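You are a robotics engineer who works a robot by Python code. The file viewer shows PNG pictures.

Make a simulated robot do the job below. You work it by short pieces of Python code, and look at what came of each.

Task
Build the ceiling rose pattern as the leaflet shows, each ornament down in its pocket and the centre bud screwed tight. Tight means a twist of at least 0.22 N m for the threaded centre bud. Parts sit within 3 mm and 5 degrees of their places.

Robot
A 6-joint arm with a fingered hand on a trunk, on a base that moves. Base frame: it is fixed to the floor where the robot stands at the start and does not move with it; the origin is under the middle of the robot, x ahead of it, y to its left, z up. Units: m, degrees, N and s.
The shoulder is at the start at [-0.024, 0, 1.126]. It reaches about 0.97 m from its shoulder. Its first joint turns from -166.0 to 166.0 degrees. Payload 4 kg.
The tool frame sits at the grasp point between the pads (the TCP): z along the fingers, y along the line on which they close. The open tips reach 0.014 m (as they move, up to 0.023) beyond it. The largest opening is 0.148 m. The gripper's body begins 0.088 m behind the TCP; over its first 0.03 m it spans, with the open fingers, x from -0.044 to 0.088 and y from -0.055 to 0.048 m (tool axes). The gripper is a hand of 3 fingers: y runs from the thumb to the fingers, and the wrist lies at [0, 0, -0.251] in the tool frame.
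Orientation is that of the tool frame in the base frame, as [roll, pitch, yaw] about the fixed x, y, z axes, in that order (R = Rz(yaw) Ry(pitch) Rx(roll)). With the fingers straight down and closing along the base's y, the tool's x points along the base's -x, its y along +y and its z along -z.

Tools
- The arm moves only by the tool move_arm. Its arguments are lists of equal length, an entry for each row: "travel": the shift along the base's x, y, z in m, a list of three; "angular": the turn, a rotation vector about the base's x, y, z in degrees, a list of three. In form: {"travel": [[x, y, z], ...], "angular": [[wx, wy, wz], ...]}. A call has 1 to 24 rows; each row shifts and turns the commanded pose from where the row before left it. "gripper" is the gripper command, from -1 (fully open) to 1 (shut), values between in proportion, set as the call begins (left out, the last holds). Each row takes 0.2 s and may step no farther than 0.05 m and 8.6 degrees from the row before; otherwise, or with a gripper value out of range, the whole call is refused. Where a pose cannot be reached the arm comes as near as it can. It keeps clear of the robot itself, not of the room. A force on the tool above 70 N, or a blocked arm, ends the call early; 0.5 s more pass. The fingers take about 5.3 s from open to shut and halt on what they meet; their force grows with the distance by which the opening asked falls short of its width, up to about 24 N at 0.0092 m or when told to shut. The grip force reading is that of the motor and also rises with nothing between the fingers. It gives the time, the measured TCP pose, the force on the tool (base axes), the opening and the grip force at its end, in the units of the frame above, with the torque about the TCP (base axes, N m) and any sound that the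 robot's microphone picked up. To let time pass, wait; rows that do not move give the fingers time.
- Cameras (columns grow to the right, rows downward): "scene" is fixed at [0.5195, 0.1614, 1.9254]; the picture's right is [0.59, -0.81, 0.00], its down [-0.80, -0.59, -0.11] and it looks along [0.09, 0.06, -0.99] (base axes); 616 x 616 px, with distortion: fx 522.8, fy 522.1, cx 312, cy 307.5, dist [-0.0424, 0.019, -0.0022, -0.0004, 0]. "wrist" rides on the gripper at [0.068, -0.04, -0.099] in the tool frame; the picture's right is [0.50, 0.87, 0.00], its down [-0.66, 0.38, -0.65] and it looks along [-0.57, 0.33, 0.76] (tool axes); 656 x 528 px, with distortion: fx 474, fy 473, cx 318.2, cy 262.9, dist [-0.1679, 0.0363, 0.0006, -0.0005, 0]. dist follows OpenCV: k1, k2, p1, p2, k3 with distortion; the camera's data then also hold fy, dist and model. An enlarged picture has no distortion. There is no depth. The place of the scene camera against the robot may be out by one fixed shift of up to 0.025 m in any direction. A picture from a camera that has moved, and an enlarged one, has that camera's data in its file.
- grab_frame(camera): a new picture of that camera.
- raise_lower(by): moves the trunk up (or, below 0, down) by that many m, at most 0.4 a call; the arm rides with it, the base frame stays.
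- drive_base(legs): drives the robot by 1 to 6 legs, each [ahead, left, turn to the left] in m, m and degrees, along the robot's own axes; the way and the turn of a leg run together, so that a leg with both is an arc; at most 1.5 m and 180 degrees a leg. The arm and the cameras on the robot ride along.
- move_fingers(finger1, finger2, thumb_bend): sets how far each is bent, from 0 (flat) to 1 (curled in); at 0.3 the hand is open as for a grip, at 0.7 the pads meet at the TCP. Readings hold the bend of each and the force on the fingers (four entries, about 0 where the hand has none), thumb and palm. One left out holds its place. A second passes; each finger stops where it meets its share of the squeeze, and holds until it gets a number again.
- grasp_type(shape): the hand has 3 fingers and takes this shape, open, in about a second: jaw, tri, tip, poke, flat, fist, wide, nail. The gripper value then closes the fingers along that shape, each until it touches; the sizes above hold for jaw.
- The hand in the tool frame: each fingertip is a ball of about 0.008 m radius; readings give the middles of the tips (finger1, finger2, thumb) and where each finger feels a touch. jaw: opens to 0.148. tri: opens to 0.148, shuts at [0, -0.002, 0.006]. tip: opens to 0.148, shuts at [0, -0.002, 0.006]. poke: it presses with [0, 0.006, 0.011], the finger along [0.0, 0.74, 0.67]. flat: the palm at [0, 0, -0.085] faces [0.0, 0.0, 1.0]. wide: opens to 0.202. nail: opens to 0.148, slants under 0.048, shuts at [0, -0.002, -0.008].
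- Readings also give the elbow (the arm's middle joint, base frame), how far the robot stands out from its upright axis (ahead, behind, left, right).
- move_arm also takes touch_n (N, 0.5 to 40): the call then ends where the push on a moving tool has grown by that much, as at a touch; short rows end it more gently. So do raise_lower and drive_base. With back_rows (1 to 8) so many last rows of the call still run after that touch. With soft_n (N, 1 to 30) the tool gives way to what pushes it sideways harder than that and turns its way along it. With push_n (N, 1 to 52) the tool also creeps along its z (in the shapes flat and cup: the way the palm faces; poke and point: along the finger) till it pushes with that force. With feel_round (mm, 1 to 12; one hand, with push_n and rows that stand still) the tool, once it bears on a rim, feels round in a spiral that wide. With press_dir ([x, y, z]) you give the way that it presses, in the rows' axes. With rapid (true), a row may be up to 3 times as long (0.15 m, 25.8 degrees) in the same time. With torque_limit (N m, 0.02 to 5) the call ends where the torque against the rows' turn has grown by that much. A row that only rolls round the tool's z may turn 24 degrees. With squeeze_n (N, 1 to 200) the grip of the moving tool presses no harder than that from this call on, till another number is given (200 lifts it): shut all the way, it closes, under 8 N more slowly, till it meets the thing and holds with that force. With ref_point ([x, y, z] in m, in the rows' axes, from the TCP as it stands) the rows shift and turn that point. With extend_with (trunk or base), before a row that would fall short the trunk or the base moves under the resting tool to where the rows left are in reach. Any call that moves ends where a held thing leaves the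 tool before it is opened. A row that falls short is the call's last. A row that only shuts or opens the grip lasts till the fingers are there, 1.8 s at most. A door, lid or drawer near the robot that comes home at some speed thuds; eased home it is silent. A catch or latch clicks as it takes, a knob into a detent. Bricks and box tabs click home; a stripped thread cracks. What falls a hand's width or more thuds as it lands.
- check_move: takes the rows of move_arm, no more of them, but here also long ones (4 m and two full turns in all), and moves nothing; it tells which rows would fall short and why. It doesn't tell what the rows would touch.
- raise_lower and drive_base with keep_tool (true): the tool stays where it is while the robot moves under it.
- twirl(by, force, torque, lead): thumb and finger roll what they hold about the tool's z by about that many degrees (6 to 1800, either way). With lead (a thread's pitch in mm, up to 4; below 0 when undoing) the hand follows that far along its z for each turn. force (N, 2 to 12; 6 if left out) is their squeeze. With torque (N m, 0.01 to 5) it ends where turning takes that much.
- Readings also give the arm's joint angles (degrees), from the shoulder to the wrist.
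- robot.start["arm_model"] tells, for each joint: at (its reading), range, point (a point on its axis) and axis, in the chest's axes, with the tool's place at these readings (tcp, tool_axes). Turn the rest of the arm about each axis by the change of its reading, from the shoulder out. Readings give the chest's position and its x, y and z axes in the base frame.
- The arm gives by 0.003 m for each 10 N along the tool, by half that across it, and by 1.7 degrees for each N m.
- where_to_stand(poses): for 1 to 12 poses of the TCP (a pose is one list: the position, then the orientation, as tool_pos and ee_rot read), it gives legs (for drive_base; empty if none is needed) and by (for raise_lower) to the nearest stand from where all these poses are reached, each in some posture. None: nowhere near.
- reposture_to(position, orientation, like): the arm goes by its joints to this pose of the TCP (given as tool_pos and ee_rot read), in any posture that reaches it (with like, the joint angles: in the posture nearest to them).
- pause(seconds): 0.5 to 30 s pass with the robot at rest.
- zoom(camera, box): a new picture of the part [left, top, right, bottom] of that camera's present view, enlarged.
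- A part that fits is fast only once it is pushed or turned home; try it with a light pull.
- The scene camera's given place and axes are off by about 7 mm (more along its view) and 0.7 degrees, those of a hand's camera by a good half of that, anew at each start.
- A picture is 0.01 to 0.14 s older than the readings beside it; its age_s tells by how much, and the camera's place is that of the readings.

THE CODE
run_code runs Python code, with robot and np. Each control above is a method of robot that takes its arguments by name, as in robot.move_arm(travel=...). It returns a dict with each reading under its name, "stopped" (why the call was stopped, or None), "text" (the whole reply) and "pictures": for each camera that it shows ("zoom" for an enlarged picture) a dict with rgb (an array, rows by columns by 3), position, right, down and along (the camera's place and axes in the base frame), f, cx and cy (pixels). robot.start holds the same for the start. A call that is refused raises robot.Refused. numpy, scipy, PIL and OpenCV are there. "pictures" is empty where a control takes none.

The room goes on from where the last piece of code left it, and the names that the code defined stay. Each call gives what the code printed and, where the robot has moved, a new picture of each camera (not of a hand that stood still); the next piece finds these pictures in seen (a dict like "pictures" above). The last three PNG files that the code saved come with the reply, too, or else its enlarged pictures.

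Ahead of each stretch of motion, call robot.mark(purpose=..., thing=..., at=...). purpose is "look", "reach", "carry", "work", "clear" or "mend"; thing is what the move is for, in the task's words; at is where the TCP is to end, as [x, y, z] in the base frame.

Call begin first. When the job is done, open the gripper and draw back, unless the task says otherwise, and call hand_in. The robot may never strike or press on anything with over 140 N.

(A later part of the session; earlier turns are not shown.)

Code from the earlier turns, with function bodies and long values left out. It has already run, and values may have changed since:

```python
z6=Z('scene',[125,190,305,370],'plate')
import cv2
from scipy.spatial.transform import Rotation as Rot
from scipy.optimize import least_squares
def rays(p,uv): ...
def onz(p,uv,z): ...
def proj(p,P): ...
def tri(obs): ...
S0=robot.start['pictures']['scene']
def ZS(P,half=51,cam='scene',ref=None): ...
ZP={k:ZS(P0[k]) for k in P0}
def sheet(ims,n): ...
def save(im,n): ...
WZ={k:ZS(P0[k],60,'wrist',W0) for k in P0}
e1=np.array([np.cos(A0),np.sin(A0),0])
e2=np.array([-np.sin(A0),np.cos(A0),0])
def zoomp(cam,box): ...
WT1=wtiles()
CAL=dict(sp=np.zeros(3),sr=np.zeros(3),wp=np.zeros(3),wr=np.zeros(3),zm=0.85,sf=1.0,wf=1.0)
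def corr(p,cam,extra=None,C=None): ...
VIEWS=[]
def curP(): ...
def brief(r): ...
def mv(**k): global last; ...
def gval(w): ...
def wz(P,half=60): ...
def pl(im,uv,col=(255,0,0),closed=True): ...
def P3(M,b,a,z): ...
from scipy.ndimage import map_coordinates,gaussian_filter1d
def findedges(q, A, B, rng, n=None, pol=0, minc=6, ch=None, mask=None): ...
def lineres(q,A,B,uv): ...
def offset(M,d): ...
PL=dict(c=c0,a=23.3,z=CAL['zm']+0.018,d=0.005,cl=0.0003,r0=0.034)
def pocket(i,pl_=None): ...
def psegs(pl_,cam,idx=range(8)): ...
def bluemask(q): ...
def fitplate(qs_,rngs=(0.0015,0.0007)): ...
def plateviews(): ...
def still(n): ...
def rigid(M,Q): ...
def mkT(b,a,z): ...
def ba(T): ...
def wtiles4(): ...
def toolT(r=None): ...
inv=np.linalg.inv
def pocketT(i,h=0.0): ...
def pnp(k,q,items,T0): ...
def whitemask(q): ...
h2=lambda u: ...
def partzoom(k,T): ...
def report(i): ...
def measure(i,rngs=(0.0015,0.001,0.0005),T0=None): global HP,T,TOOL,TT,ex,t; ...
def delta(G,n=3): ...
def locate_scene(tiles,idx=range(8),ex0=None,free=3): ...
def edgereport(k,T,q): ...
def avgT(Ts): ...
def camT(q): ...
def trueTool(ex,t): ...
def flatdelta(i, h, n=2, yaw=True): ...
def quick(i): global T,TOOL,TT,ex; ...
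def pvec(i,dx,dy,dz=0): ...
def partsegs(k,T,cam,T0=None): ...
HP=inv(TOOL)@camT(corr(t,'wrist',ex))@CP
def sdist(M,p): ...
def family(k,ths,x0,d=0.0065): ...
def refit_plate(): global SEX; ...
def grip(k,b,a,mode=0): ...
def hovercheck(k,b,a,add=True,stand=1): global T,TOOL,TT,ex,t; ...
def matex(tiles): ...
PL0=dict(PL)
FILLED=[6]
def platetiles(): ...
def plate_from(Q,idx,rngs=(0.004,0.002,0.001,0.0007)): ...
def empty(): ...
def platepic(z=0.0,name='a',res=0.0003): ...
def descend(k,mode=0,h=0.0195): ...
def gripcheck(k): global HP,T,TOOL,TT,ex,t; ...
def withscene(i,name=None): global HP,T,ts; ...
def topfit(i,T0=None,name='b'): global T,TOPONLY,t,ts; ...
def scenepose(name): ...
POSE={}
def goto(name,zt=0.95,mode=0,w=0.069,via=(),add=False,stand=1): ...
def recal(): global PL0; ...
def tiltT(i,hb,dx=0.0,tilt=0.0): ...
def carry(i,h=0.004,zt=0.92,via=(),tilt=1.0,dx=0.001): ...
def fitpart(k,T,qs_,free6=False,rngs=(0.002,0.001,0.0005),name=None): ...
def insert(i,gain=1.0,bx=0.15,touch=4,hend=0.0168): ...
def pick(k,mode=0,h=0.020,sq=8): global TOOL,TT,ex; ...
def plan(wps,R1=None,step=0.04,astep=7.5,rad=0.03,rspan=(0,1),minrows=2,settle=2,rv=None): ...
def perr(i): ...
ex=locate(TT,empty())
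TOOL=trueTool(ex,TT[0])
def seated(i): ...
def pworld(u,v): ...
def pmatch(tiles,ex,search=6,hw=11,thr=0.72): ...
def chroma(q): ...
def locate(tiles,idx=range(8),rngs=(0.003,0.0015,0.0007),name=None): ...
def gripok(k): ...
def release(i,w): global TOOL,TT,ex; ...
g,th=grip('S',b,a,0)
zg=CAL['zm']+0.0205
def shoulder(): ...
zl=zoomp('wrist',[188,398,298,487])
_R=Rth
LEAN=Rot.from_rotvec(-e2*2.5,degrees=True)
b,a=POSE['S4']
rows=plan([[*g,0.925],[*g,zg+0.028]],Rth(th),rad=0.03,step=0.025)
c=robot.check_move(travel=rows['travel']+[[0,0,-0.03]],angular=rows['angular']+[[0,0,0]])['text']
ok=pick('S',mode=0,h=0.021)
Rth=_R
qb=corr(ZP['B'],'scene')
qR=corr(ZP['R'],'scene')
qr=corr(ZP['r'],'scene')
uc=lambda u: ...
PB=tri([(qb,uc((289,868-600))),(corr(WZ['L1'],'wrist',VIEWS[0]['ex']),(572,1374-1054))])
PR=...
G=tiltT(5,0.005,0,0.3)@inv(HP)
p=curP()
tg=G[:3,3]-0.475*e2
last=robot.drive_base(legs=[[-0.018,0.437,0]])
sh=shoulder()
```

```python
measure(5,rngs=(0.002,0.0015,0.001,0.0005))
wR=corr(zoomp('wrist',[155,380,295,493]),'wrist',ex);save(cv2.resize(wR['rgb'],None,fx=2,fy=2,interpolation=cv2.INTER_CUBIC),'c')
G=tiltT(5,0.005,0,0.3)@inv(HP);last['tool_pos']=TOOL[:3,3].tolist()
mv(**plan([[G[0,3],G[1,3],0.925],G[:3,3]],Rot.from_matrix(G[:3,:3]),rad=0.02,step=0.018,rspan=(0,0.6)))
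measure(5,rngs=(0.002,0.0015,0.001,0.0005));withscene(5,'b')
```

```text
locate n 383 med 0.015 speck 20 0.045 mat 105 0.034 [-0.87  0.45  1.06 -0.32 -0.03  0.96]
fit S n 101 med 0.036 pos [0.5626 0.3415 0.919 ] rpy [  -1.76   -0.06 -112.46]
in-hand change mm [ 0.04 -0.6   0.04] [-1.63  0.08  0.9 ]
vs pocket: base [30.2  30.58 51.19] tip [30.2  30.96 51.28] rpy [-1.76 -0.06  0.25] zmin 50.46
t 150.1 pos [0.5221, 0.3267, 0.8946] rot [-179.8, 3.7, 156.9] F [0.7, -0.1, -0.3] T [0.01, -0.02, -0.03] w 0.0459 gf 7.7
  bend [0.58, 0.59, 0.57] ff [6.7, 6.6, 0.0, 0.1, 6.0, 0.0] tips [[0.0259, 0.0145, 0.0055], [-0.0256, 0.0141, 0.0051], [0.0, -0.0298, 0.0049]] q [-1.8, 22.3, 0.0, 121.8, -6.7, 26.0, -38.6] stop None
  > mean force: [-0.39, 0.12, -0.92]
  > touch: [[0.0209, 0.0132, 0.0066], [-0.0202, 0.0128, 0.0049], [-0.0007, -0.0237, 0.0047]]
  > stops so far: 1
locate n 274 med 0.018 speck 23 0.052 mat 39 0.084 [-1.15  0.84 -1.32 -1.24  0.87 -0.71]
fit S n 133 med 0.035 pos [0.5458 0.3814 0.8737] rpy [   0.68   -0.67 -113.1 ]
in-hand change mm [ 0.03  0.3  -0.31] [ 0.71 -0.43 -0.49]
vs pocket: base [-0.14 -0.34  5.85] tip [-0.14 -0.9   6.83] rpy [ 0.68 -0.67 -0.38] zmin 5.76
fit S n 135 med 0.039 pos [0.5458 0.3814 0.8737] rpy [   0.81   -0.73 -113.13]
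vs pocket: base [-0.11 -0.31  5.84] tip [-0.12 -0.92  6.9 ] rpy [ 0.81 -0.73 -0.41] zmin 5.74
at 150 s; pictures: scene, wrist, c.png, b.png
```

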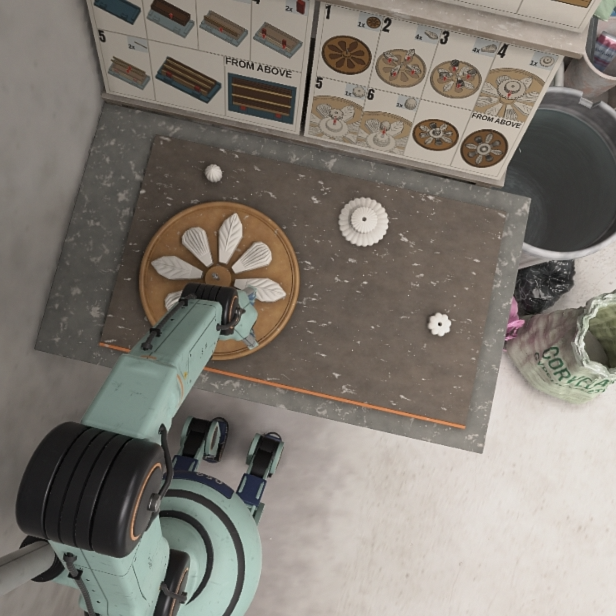

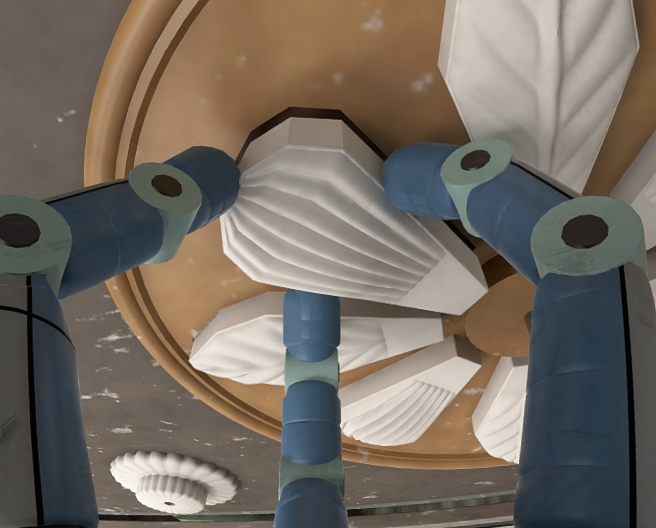

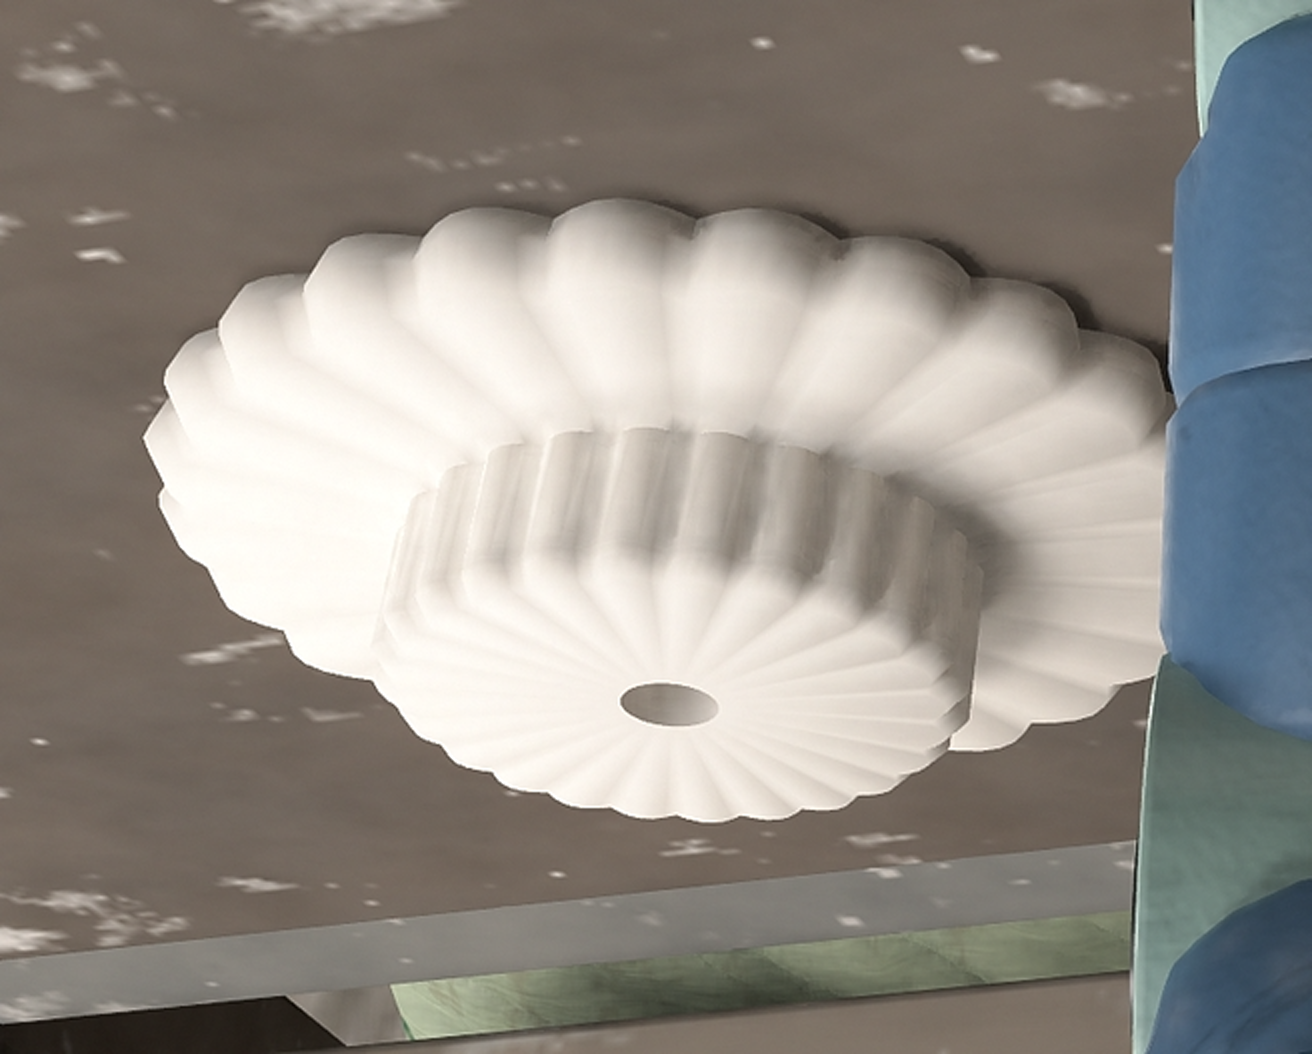

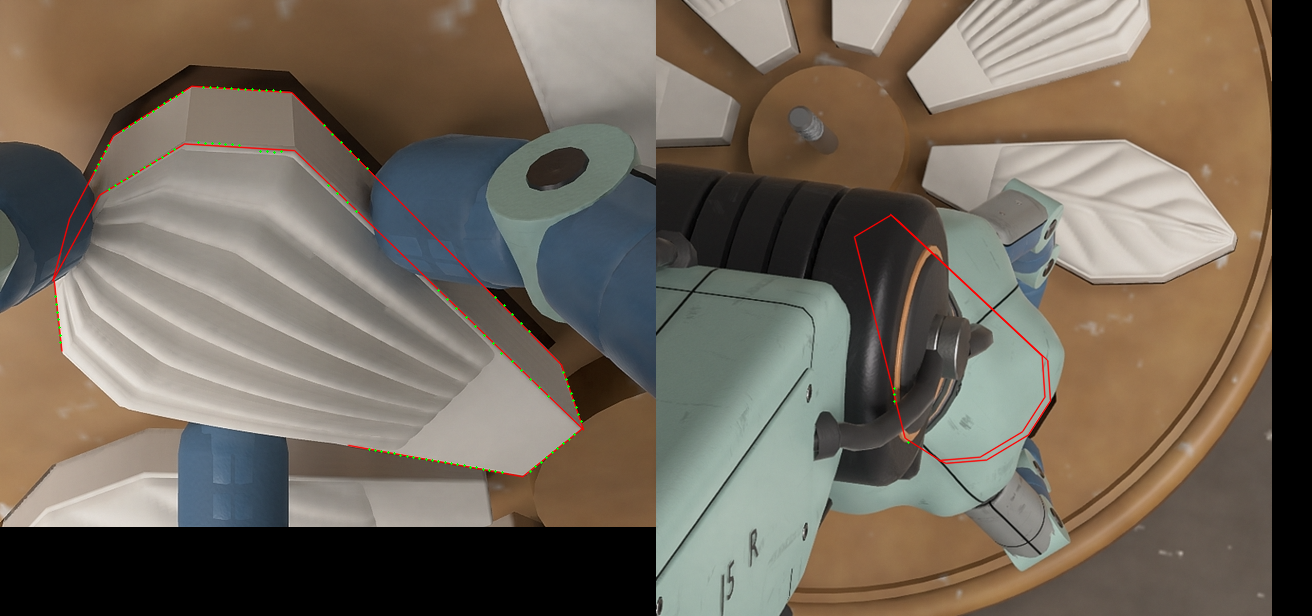

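```python
mv(**delta(tiltT(5,0.0013,0,0.1),4));quick(5)
if perr(5)<1.3: insert(5,hend=0.0181)
```

```text
delta mm [ 0.82 -0.72 -5.19] deg [0.89 0.5  0.41]
t 151.2 pos [0.5245, 0.3272, 0.8895] rot [179.8, 3.2, 156.8] F [-0.5, -0.7, -0.6] T [0.02, 0.04, 0.03] w 0.0459 gf 7.8
  bend [0.58, 0.59, 0.57] ff [6.8, 6.6, 0.0, 0.1, 5.9, 0.0] tips [[0.0259, 0.0145, 0.0055], [-0.0256, 0.0141, 0.0051], [0.0, -0.0298, 0.0049]] q [-1.4, 23.3, 0.0, 121.5, -5.6, 25.4, -40.0] stop None
  > touch: [[0.0206, 0.0122, 0.0058], [-0.0209, 0.0133, 0.005], [-0.0004, -0.024, 0.0056]]
  > stops so far: 1
locate n 255 med 0.018 speck 25 0.054 mat 41 0.074 [-1.29 -0.3  -0.77 -1.5  -0.17 -1.61]
moved mm [ 1.25 -0.16 -6.44] [0.39 0.3  0.02]
vs pocket: base [-0.54  0.73 -0.35] tip [-0.55  0.16  0.36] rpy [ 0.38 -0.49 -0.39] zmin -0.4
err [-0.55  0.39  0.07] dz -2.34
t 152.0 pos [0.525, 0.3258, 0.8866] rot [179.8, 3.2, 156.8] F [-0.8, 1.6, 0.2] T [-0.01, 0.04, -0.01] w 0.046 gf 8.3
  bend [0.58, 0.59, 0.57] ff [7.4, 6.5, 0.1, 0.1, 6.0, 0.1] tips [[0.0259, 0.0145, 0.0055], [-0.0256, 0.0141, 0.0051], [0.0, -0.0298, 0.0049]] q [-1.3, 23.5, 0.0, 121.6, -5.6, 25.0, -40.1] stop None
  > touch: [[0.0213, 0.0131, 0.0056], [-0.019, 0.0129, 0.0053], [-0.0002, -0.0236, 0.0052]]
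  > stops so far: 1
locate n 257 med 0.016 speck 25 0.039 mat 41 0.064 [-0.6  -1.49  0.16 -0.13  0.42  0.55]
moved mm [-0.22 -0.89 -1.98] [ 0.01  0.01 -0.  ]
vs pocket: base [ 0.36  0.87 -2.33] tip [ 0.35  0.3  -1.62] rpy [ 0.37 -0.48 -0.39] zmin -2.37
fit S n 88 med 0.02 pos [0.5465 0.3807 0.8657] rpy [   0.79   -0.13 -112.67]
vs pocket: base [ 0.25  0.6  -2.14] tip [ 0.25  0.66 -1.94] rpy [ 0.79 -0.13  0.05] zmin -2.34
TCP over plate 18.46
at 152 s; pictures: scene, wrist, b.png
```

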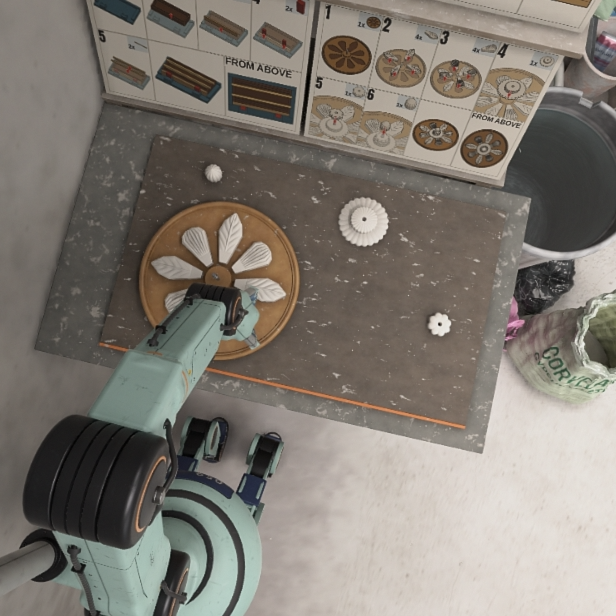

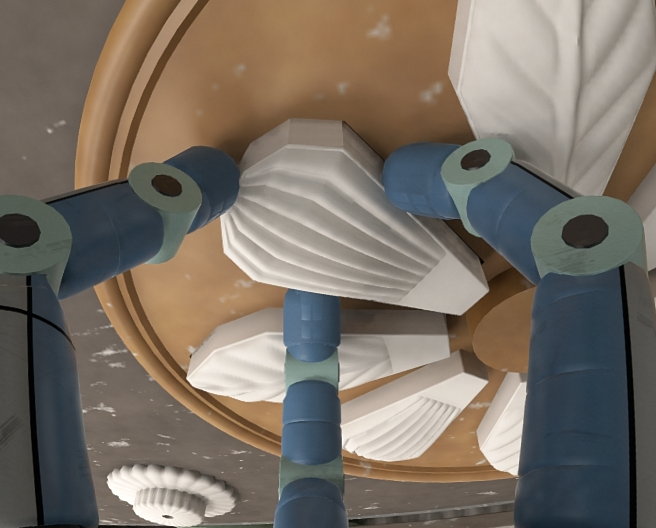

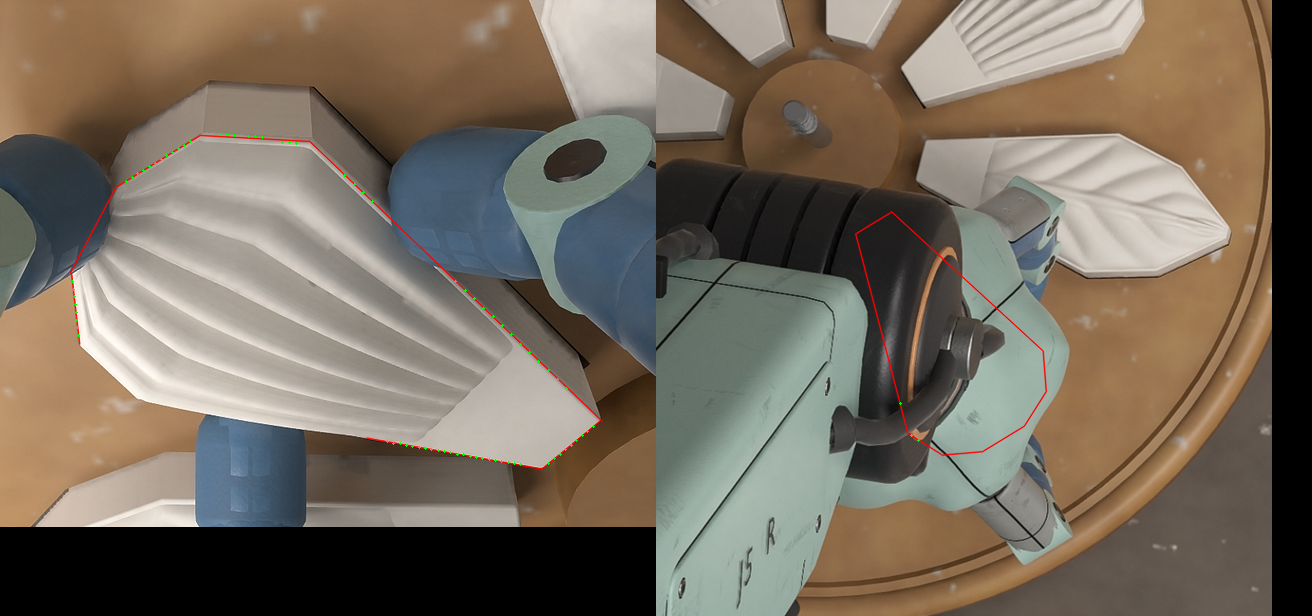

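```python
robot.mark(purpose='clear',thing='shell ornament',at=(curP()+[0,0,0.035]).tolist())
mv(travel=[[0,0,0],[0,0,0.0003],[0,0,0.001],[0,0,0.0012]],angular=[[0,0,0]]*4,gripper=gval(0.057));FILLED.append(5)
TT=wtiles4();ex=locate(TT,empty());TOOL=trueTool(ex,TT[0]);topfit(5,pocketT(5,-0.0043));print(seated(5))
zm=CAL['zm']
HR=tri([(qR,uc((300.5,283.5))),(wR,h2((669.5,704)))]);print('R hole',HR,HR[0][2]-zm);HR=HR[0]
print('hole dia',np.linalg.norm(np.diff(onz(wR,[h2((621,699)),h2((718,709))],HR[2]),axis=0)))
print('boss r',np.linalg.norm(onz(wR,[h2((372,660)),h2((970,715)),h2((712,822))],HR[2]-0.001)[:,:2]-HR[:2],axis=1))
print('flange r',np.linalg.norm(onz(wR,[h2((620,198)),h2((143,438))],zm+0.001)[:,:2]-HR[:2],axis=1))
def zat(q,uv,c,rad):
    d=rays(q,uv)[0];o=q['position'];w=o[:2]-c[:2];A=d[:2]@d[:2];B=2*w@d[:2];C=w@w-rad**2;return (o+d*(-B-np.sqrt(B*B-4*A*C))/(2*A))[2]
print('boss foot',zat(wR,h2((650,427)),HR,0.027)-zm,'boss shoulder',zat(wR,h2((630,555)),HR,0.027)-zm)
Hr=tri([(qr,uc((962.5-656,299))),(corr(WZ['r'],'wrist',VIEWS[0]['ex']),(955.5-656,787-527))]);print('r hole',Hr,Hr[0][2]-zm);Hr=Hr[0]
print('r radius',np.linalg.norm(onz(qr,[uc((1064-656,290)),uc((945-656,195))],zm+0.009)[:,:2]-Hr[:2],axis=1),'hole',np.linalg.norm(np.diff(onz(qr,[uc((942.5-656,299)),uc((982.5-656,299))],Hr[2]),axis=0)))
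qw=corr(WT1[7],'wrist',VIEWS[1]['ex']);print('stud top/foot over plate',zat(qw,(228,392),PL0['c'],0.0006)-PL['z'] if 0 else tri([(corr(z6,'scene'),(286.5,283.5)),(qw,(228,392))])[0][2]-PL['z'],tri([(corr(z6,'scene'),(302,297)),(qw,(194,305))])[0][2]-PL['z'])
def phase(q,c,z,r0,r1,n):
    th=np.radians(np.arange(0,360,0.5));rs=np.linspace(r0,r1,60);P=np.stack([c[0]+np.outer(np.cos(th),rs),c[1]+np.outer(np.sin(th),rs),np.full((720,60),z)],-1)
    uv=proj(q,P.reshape(-1,3));gimg=map_coordinates(q['rgb'].mean(2),uv.T[::-1],order=1).reshape(720,60)
    thr=(np.median(gimg[:,0])+np.median(gimg[:,-1]))/2;rr_=r0+(gimg>thr).sum(1)/59*(r1-r0);F=(rr_*np.exp(1j*n*th)).mean()
    return np.degrees(np.angle(F))/n,rr_.min(),rr_.max()
sR=corr(ZS(HR),'scene');sr_=corr(ZS(Hr),'scene');print(phase(sR,HR,zm+0.004,0.044,0.054,24),phase(sr_,Hr,zm+0.008,0.017,0.027,8))
save(sheet([sR['rgb'],sr_['rgb']],2),'a')
```

```text
t 153.9 pos [0.5248, 0.3265, 0.8888] rot [179.9, 3.2, 156.7] F [0.6, -0.2, -0.1] T [0.01, 0.0, 0.0] w 0.0575 gf 0.2
  bend [0.55, 0.55, 0.54] ff [0.1, 0.2, 0.1, 0.0, 0.0, 0.0] tips [[0.0321, 0.018, 0.0057], [-0.0316, 0.0176, 0.0059], [-0.0005, -0.0354, 0.0051]] q [-1.2, 23.3, 0.0, 121.6, -5.6, 25.2, -40.2] stop None
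  > stops so far: 1
locate n 302 med 0.018 speck 24 0.041 mat 46 0.065 [-0.54  0.44 -0.19 -0.89 -0.33 -0.79]
fit S n 112 med 0.03 pos [0.5465 0.3808 0.8636] rpy [  -0.4     0.26 -112.65]
vs pocket: base [ 0.16  0.55 -4.24] tip [ 0.16  0.64 -4.62] rpy [-0.4   0.26  0.07] zmin -4.73
TCP over plate 20.04
True
R hole (array([0.8318, 0.2467, 0.873 ]), [np.float64(0.00015163881430866333), np.float64(0.00015163881430865477)]) 0.022049755881047184
hole dia 0.009007215544309062
boss r [0.0274 0.028  0.0286]
flange r [0.0534 0.0535]
boss foot 0.008692931584080132 boss shoulder 0.020765215520174962
r hole (array([ 0.7467, -0.0014,  0.8652]), [np.float64(0.00015354495152841558), np.float64(0.0001535449515283825)]) 0.014314027401247875
r radius [0.0246 0.0239] hole 0.00897711708247864
stud top/foot over plate 0.06042318248457712 0.011495144204550556
(np.float64(-7.03261474755445), np.float64(0.04806779661016949), np.float64(0.053152542372881355)) (np.float64(-1.1512242593349038), np.float64(0.0181864406779661), np.float64(0.024796610169491525))
at 154 s; pictures: scene, wrist, b.png, a.png
```

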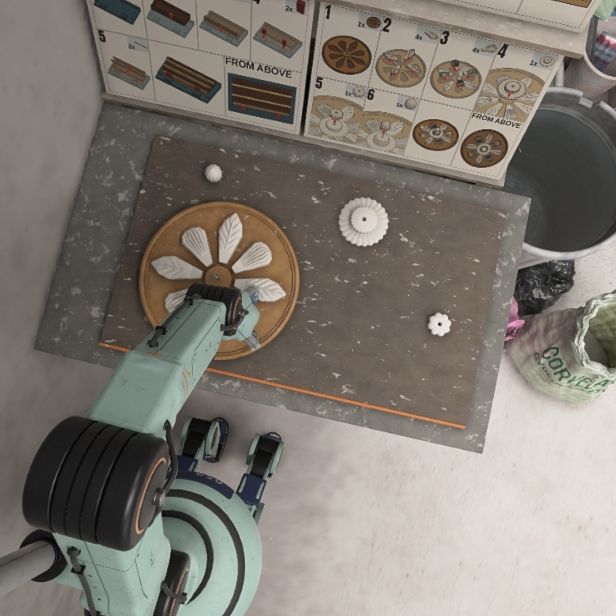

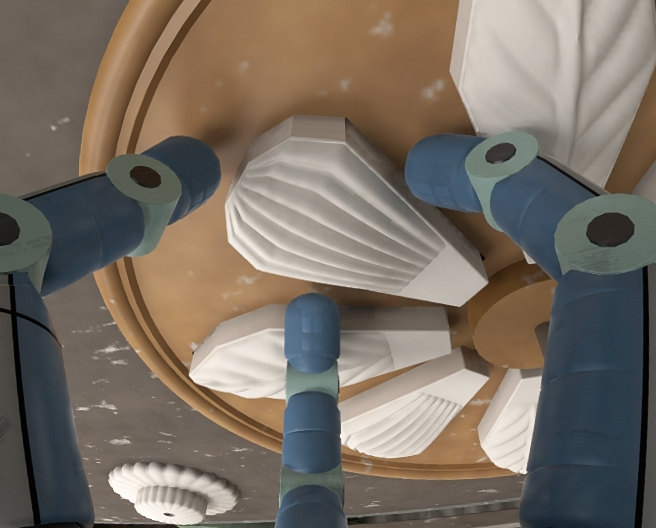

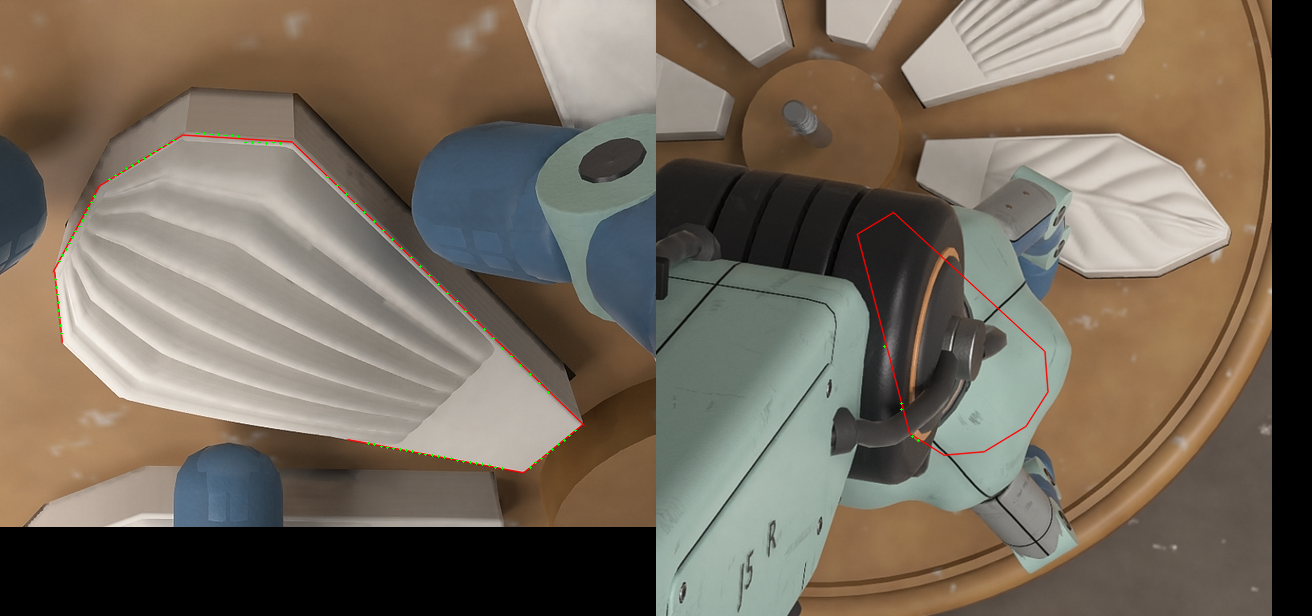

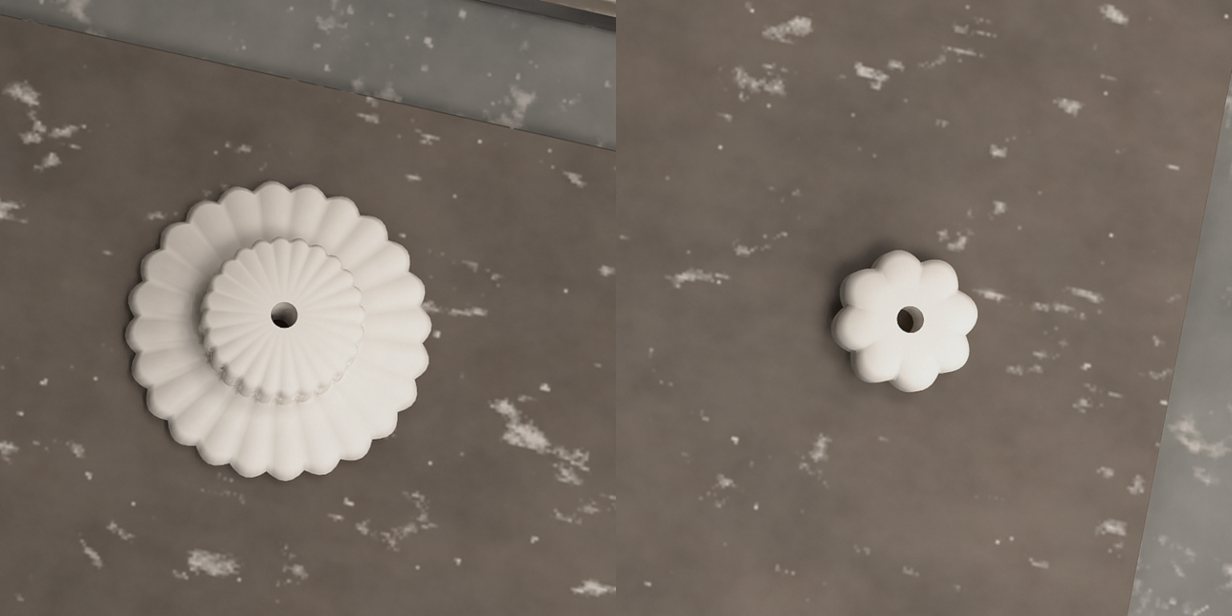

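```python
thR=-119.5;p=curP();zg=zm+0.025
rows=plan([[p[0],p[1],0.935],[HR[0],HR[1],0.93],[HR[0],HR[1],zg+0.025]],Rth(thR),rad=0.02,rspan=(0.1,0.8),step=0.04)
c=robot.check_move(travel=rows['travel']+[[0,0,-0.025]],angular=rows['angular']+[[0,0,0]])['text'];print(c)
def holefit(q,P,rad=0.0045,rng=0.0025,name=None):
    # circle of the hole's top rim on the plane z=P[2]
    P=np.array(P,float);g_=cv2.GaussianBlur(q['rgb'].astype(np.float32).mean(2),(0,0),1.0);th=np.radians(np.arange(0,360,5))
    for rg in (rng,0.001,0.0005):
        rs=np.linspace(max(rad-rg,0.0005),rad+rg,101);X=np.stack([P[0]+np.outer(np.cos(th),rs),P[1]+np.outer(np.sin(th),rs),np.full((72,101),P[2])],-1)
        pr=map_coordinates(g_,proj(q,X.reshape(-1,3)).T[::-1],order=1).reshape(72,101);gr=gaussian_filter1d(pr,2,axis=1,order=1);k=gr.argmax(1);E=X[np.arange(72),k]
        w=np.sqrt(np.clip(gr.max(1),0,None)/gr.max())
        s=least_squares(lambda x:w*(np.linalg.norm(E[:,:2]-x[:2],axis=1)-x[2])*1000,[*P[:2],rad],loss='cauchy',f_scale=rg*150,x_scale=0.001);P[:2]=s.x[:2]
    print('hole',(P*1000).round(2),'r',round(s.x[2]*1000,3),'med',round(np.median(abs(s.fun)),3))
    if name:
        im=q['rgb'].copy();pl(im,proj(q,P+s.x[2]*np.c_[np.cos(th),np.sin(th),0*th]));save(im,name)
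    return P,s.x[2]
def onmat():
    global TT,ex,TOOL
    TT=wtiles4();ex=matex(TT);TOOL=trueTool(ex,TT[0]);print('TOOL',(TOOL[:3,3]*1000).round(2))
if c.startswith('every'):
    robot.mark(purpose='reach',thing='big rosette',at=[HR[0],HR[1],zg])
    mv(**rows,gripper=gval(0.062));onmat()
    Hh,_=holefit(corr(wz(HR,55),'wrist',ex),HR,name='b')
    PT=platetiles();platepic(0.0107)
```

```text
every row is in reach
fingertips at the last pose, as now bent (base frame): [[0.811, 0.277, 0.87], [0.866, 0.246, 0.869], [0.813, 0.214, 0.87]]
t 157.0 pos [0.832, 0.2447, 0.8998] rot [179.8, -0.1, 150.7] F [0.4, 0.0, 0.0] T [0.01, 0.0, -0.02] w 0.0628 gf 0.0
  bend [0.53, 0.53, 0.53] ff [0.0, 0.0, 0.0, 0.1, 0.0, 0.0] tips [[0.0332, 0.0192, 0.0059], [-0.0349, 0.0189, 0.006], [0.0004, -0.0386, 0.0047]] q [15.2, 65.0, 0.0, 32.6, 2.1, 75.0, -55.9] stop None
  > mean force: [0.13, -0.3, -0.46]
  > stops so far: 1
mat n 34 med 0.03 [-0.19  0.37  0.37  0.8   0.14 -0.32]
TOOL [829.89 243.67 899.9 ]
hole [831.89 246.69 872.97] r 4.568 med 0.003
at 157 s; pictures: scene, wrist, b.png, a.png
```

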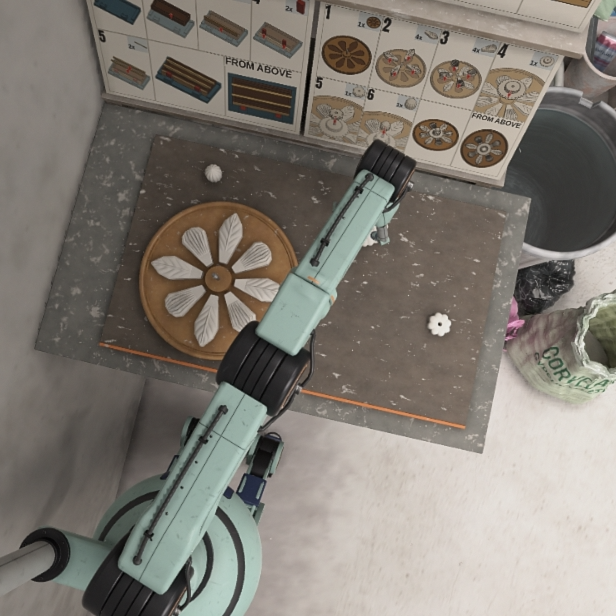

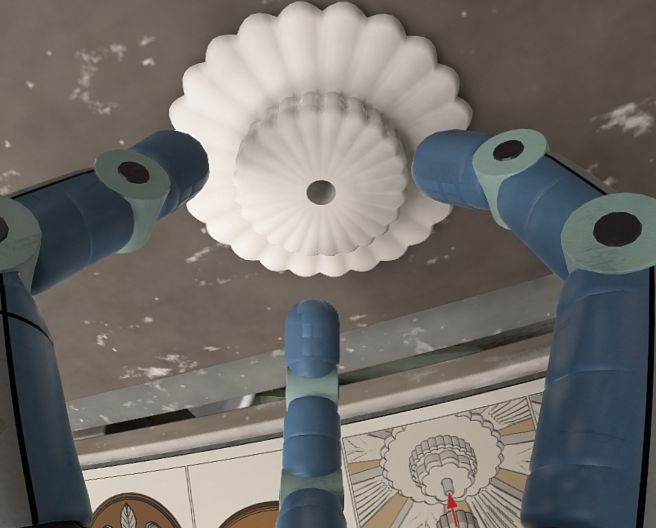

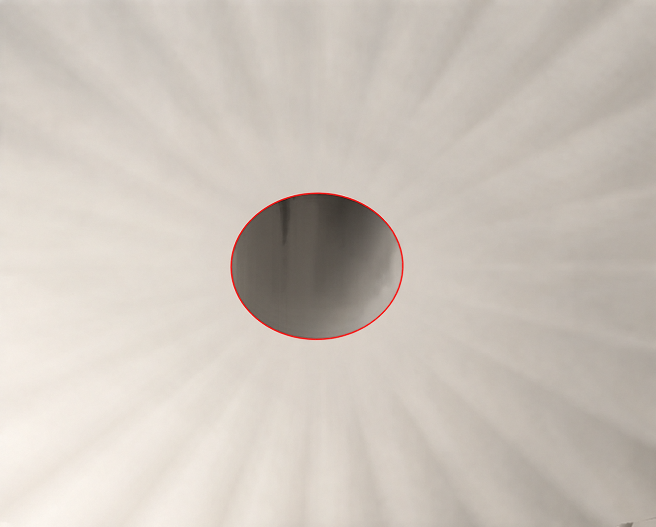

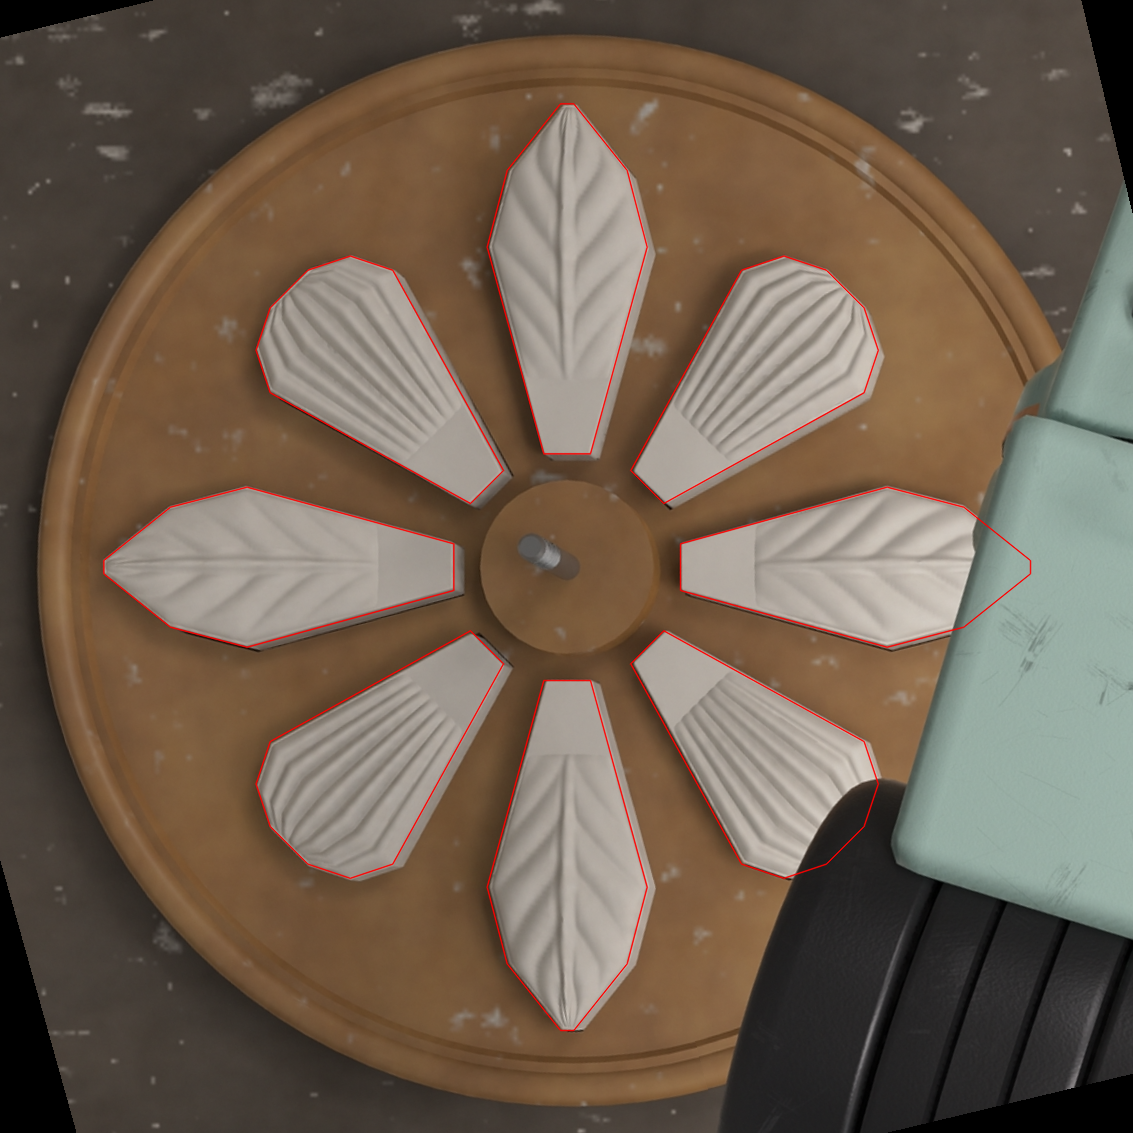

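```python
def down_to(P,R1=None,n=6,touch=2.5,**k):
    d=np.array(P)-TOOL[:3,3];rv=(R1*Rot.from_matrix(TOOL[:3,:3]).inv()).as_rotvec(degrees=True) if R1 is not None else np.zeros(3);print('d',(d*1000).round(2),rv.round(2))
    m=min(2,n);tr=np.zeros((n,3));tr[:,2]=d[2]/n;tr[:m,:2]=d[:2]/m;an=np.zeros((n,3));an[:m]=rv/m
    return mv(travel=tr.tolist(),angular=an.tolist(),touch_n=touch,**k)
down_to([Hh[0]-0.0005,Hh[1]-0.0008,zm+0.0245],Rth(thR),gripper=gval(0.072));onmat();print((TOOL[2,3]-zm)*1000)
Hh,_=holefit(corr(wz(HR,55),'wrist',ex),HR,name='b')
```

```text
d [  1.5    2.22 -24.48] [-0.11  0.02 -0.24]
t 158.7 pos [0.8317, 0.2475, 0.8758] rot [179.8, -0.1, 150.7] F [0.6, -0.9, 0.1] T [0.01, 0.05, 0.02] w 0.0723 gf 0.0
  bend [0.51, 0.51, 0.5] ff [0.1, 0.0, 0.0, 0.0, 0.0, 0.0] tips [[0.0378, 0.022, 0.0065], [-0.038, 0.0218, 0.0057], [0.0002, -0.0438, 0.0045]] q [14.9, 67.2, 0.0, 32.2, 2.1, 73.3, -55.7] stop None
  > stops so far: 1
mat n 29 med 0.028 [-1.49  0.72  0.55  0.19  0.33 -1.06]
TOOL [830.53 246.72 876.01]
25.08863724800614
hole [831.87 246.73 872.97] r 4.566 med 0.003
at 159 s; pictures: scene, wrist, b.png
```

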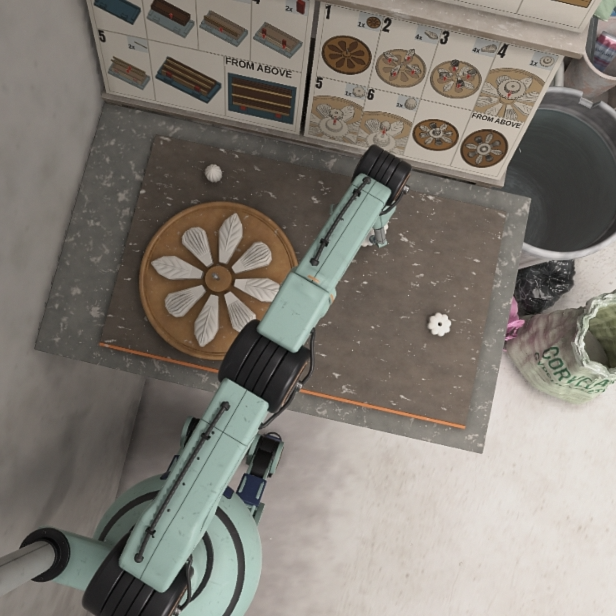

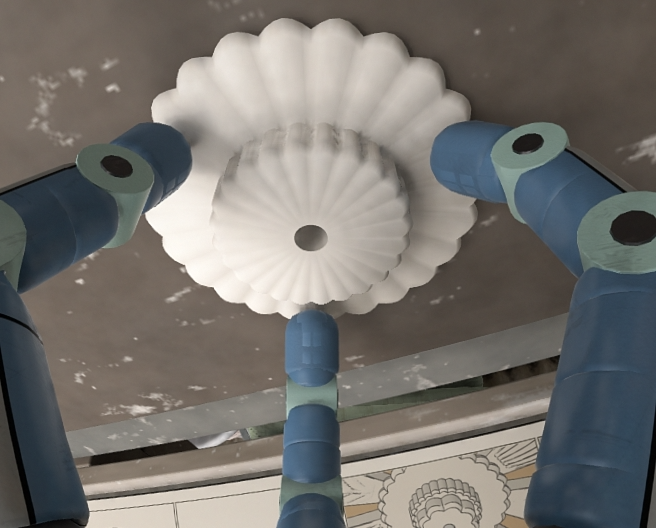

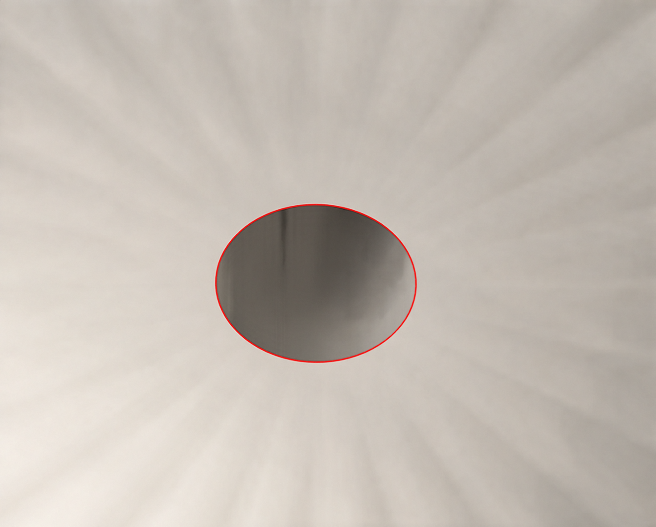

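```python
def polar_edges(q,T,z,ths,rfun,rg,pol,img=None,mask=None):
    g_=cv2.GaussianBlur((q['rgb'] if img is None else img).astype(np.float32).mean(2),(0,0),0.8);n=81
    rs=rfun(ths)[:,None]+np.linspace(-rg,rg,n);X=np.stack([np.cos(ths)[:,None]*rs,np.sin(ths)[:,None]*rs,np.full(rs.shape,z)],-1)@T[:3,:3].T+T[:3,3]
    uv=proj(q,X.reshape(-1,3));H,W=g_.shape;ok=((uv>1)&(uv<[W-2,H-2])).all(1)
    if mask is not None: ok&=~mask[np.clip(uv[:,1],0,H-1).astype(int),np.clip(uv[:,0],0,W-1).astype(int)]
    pr=map_coordinates(g_,uv.T[::-1],order=1).reshape(-1,n);gr=gaussian_filter1d(pr,2,axis=1,order=1)*pol;k=gr.argmax(1)
    good=ok.reshape(-1,n).all(1)&(k>2)&(k<n-3)&(np.ptp(pr,axis=1)>8)
    return uv.reshape(-1,n,2)[np.arange(len(ths)),k][good]
def inplane(q,T,uv,z):
    o=T[:3,:3].T@(q['position']-T[:3,3]);d=rays(q,uv)@T[:3,:3];X=o+d*((z-o[2])/d[:,2])[:,None]
    return np.hypot(X[:,0],X[:,1]),np.arctan2(X[:,1],X[:,0])
def fourier(th,n,K=5): return np.c_[np.ones(len(th)),np.cos(np.outer(th,n*np.arange(1,K+1))),np.sin(np.outer(th,n*np.arange(1,K+1)))]
def nearths(q,T,half):
    o=T[:3,:3].T@(q['position']-T[:3,3]);return np.arctan2(o[1],o[0])+np.radians(np.linspace(-half,half,160))
# part frame: origin at the hole's top rim, x through a petal
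RM=dict(n=24,zb=-0.0213,rh=0.004567,half=38,box=[120,0,520,322])
T=mkT(Hh[:2],-7.03,Hh[2]);q=corr(zoomp('wrist',RM['box']),'wrist',ex)
uv=polar_edges(q,T,RM['zb'],nearths(q,T,38),lambda th:0*th+0.052,0.004,-1,mask=bluemask(q));r_,th_=inplane(q,T,uv,RM['zb'])
RM['co']=np.linalg.lstsq(fourier(th_,24),r_,rcond=None)[0];print(RM['co']*1000,np.std(fourier(th_,24)@RM['co']-r_)*1000)
def fitround(M,T,rngs=(0.002,0.001,0.0005),name='b',usechroma=False):
    qh=corr(wz(T[:3,3],55),'wrist',ex);qf=corr(zoomp('wrist',M['box']),'wrist',ex);rf=lambda th:fourier(th,M['n'])@M['co'];bm=bluemask(qf)
    for rg in rngs:
        u1=polar_edges(qh,T,0,np.radians(np.arange(0,360,5)),lambda th:0*th+M['rh'],rg,1)
        u2=polar_edges(qf,T,M['zb'],nearths(qf,T,M['half']),rf,rg,-1,img=chroma(qf)['rgb'] if usechroma else None,mask=bm)
        def up(x):
            X=T.copy();X[:3,:3]=Rot.from_rotvec(x[3:]*20).as_matrix()@T[:3,:3];X[:3,3]+=x[:3];return X
        def res(x):
            X=up(x);r1,_=inplane(qh,X,u1,0);r2,t2=inplane(qf,X,u2,M['zb']) if len(u2) else (np.zeros(0),np.zeros(0));return np.r_[(r1-M['rh'])*4,r2-rf(t2),x*0.03]*1000
        s=least_squares(res,np.zeros(6),loss='soft_l1' if rg>0.0008 else 'cauchy',f_scale=rg*200,x_scale=0.001);T=up(s.x)
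    print('round n',len(u1),len(u2),'med',np.median(abs(s.fun[:len(u1)])).round(3),np.median(abs(s.fun[len(u1):])).round(3),'hole',(T[:3,3]*1000).round(2),'rpy',Rot.from_matrix(T[:3,:3]).as_euler('xyz',degrees=True).round(2))
    th=np.radians(np.arange(0,360,1));ims=[]
    for q_,u,rr_,z in ((qh,u1,0*th+M['rh'],0),(qf,u2,rf(th),M['zb'])):
        im=q_['rgb'].copy();pl(im,proj(q_,np.c_[rr_*np.cos(th),rr_*np.sin(th),0*th+z]@T[:3,:3].T+T[:3,3]))
        for p_ in u: cv2.circle(im,(int(round(p_[0])),int(round(p_[1]))),1,(0,255,0),-1)
        ims.append(im)
    save(sheet(ims,2),name);return T
T=fitround(RM,T)
mv(travel=[[0.0007,0,-0.0004]]+[[0,0,0]]*5,angular=[[0,0,0]]*6,gripper=1,squeeze_n=8);onmat()
T=fitround(RM,T,rngs=(0.003,0.002,0.001,0.0005));HP=inv(TOOL)@T;print(HP[:3,3]*1000)
```

```text
[51.3443  1.2931 -0.2049  0.0956 -0.0396  0.0213  0.0506 -0.027  -0.002  -0.0238 -0.0053] 0.23947487091811107
round n 72 160 med 0.014 0.152 hole [831.94 246.73 872.88] rpy [ 0.14 -0.01 -6.99]
t 161.1 pos [0.8331, 0.2466, 0.8753] rot [179.8, -0.1, 150.7] F [-0.3, -0.4, -0.8] T [0.01, 0.01, 0.02] w 0.0519 gf 8.1
  bend [0.57, 0.56, 0.56] ff [6.2, 6.9, 0.0, 0.0, 6.3, 0.0] tips [[0.0276, 0.0152, 0.0047], [-0.0295, 0.0167, 0.0062], [-0.0002, -0.0327, 0.0051]] q [14.9, 67.2, 0.0, 32.1, 2.1, 73.3, -55.7] stop None
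  > mean force: [0.23, 0.02, -0.23]
  > touch: [[0.0226, 0.0149, 0.0044], [-0.0239, 0.013, 0.0062], [0.0013, -0.0268, 0.0053]]
  > stops so far: 1
mat n 26 med 0.037 [-1.48  0.66  0.24  0.56  0.33 -0.82]
TOOL [830.6  246.77 875.16]
round n 72 160 med 0.02 0.15 hole [831.83 246.59 872.95] rpy [ 0.04 -0.02 -7.73]
[-1.1623  0.4388  2.2149]
at 161 s; pictures: scene, wrist, b.png
```

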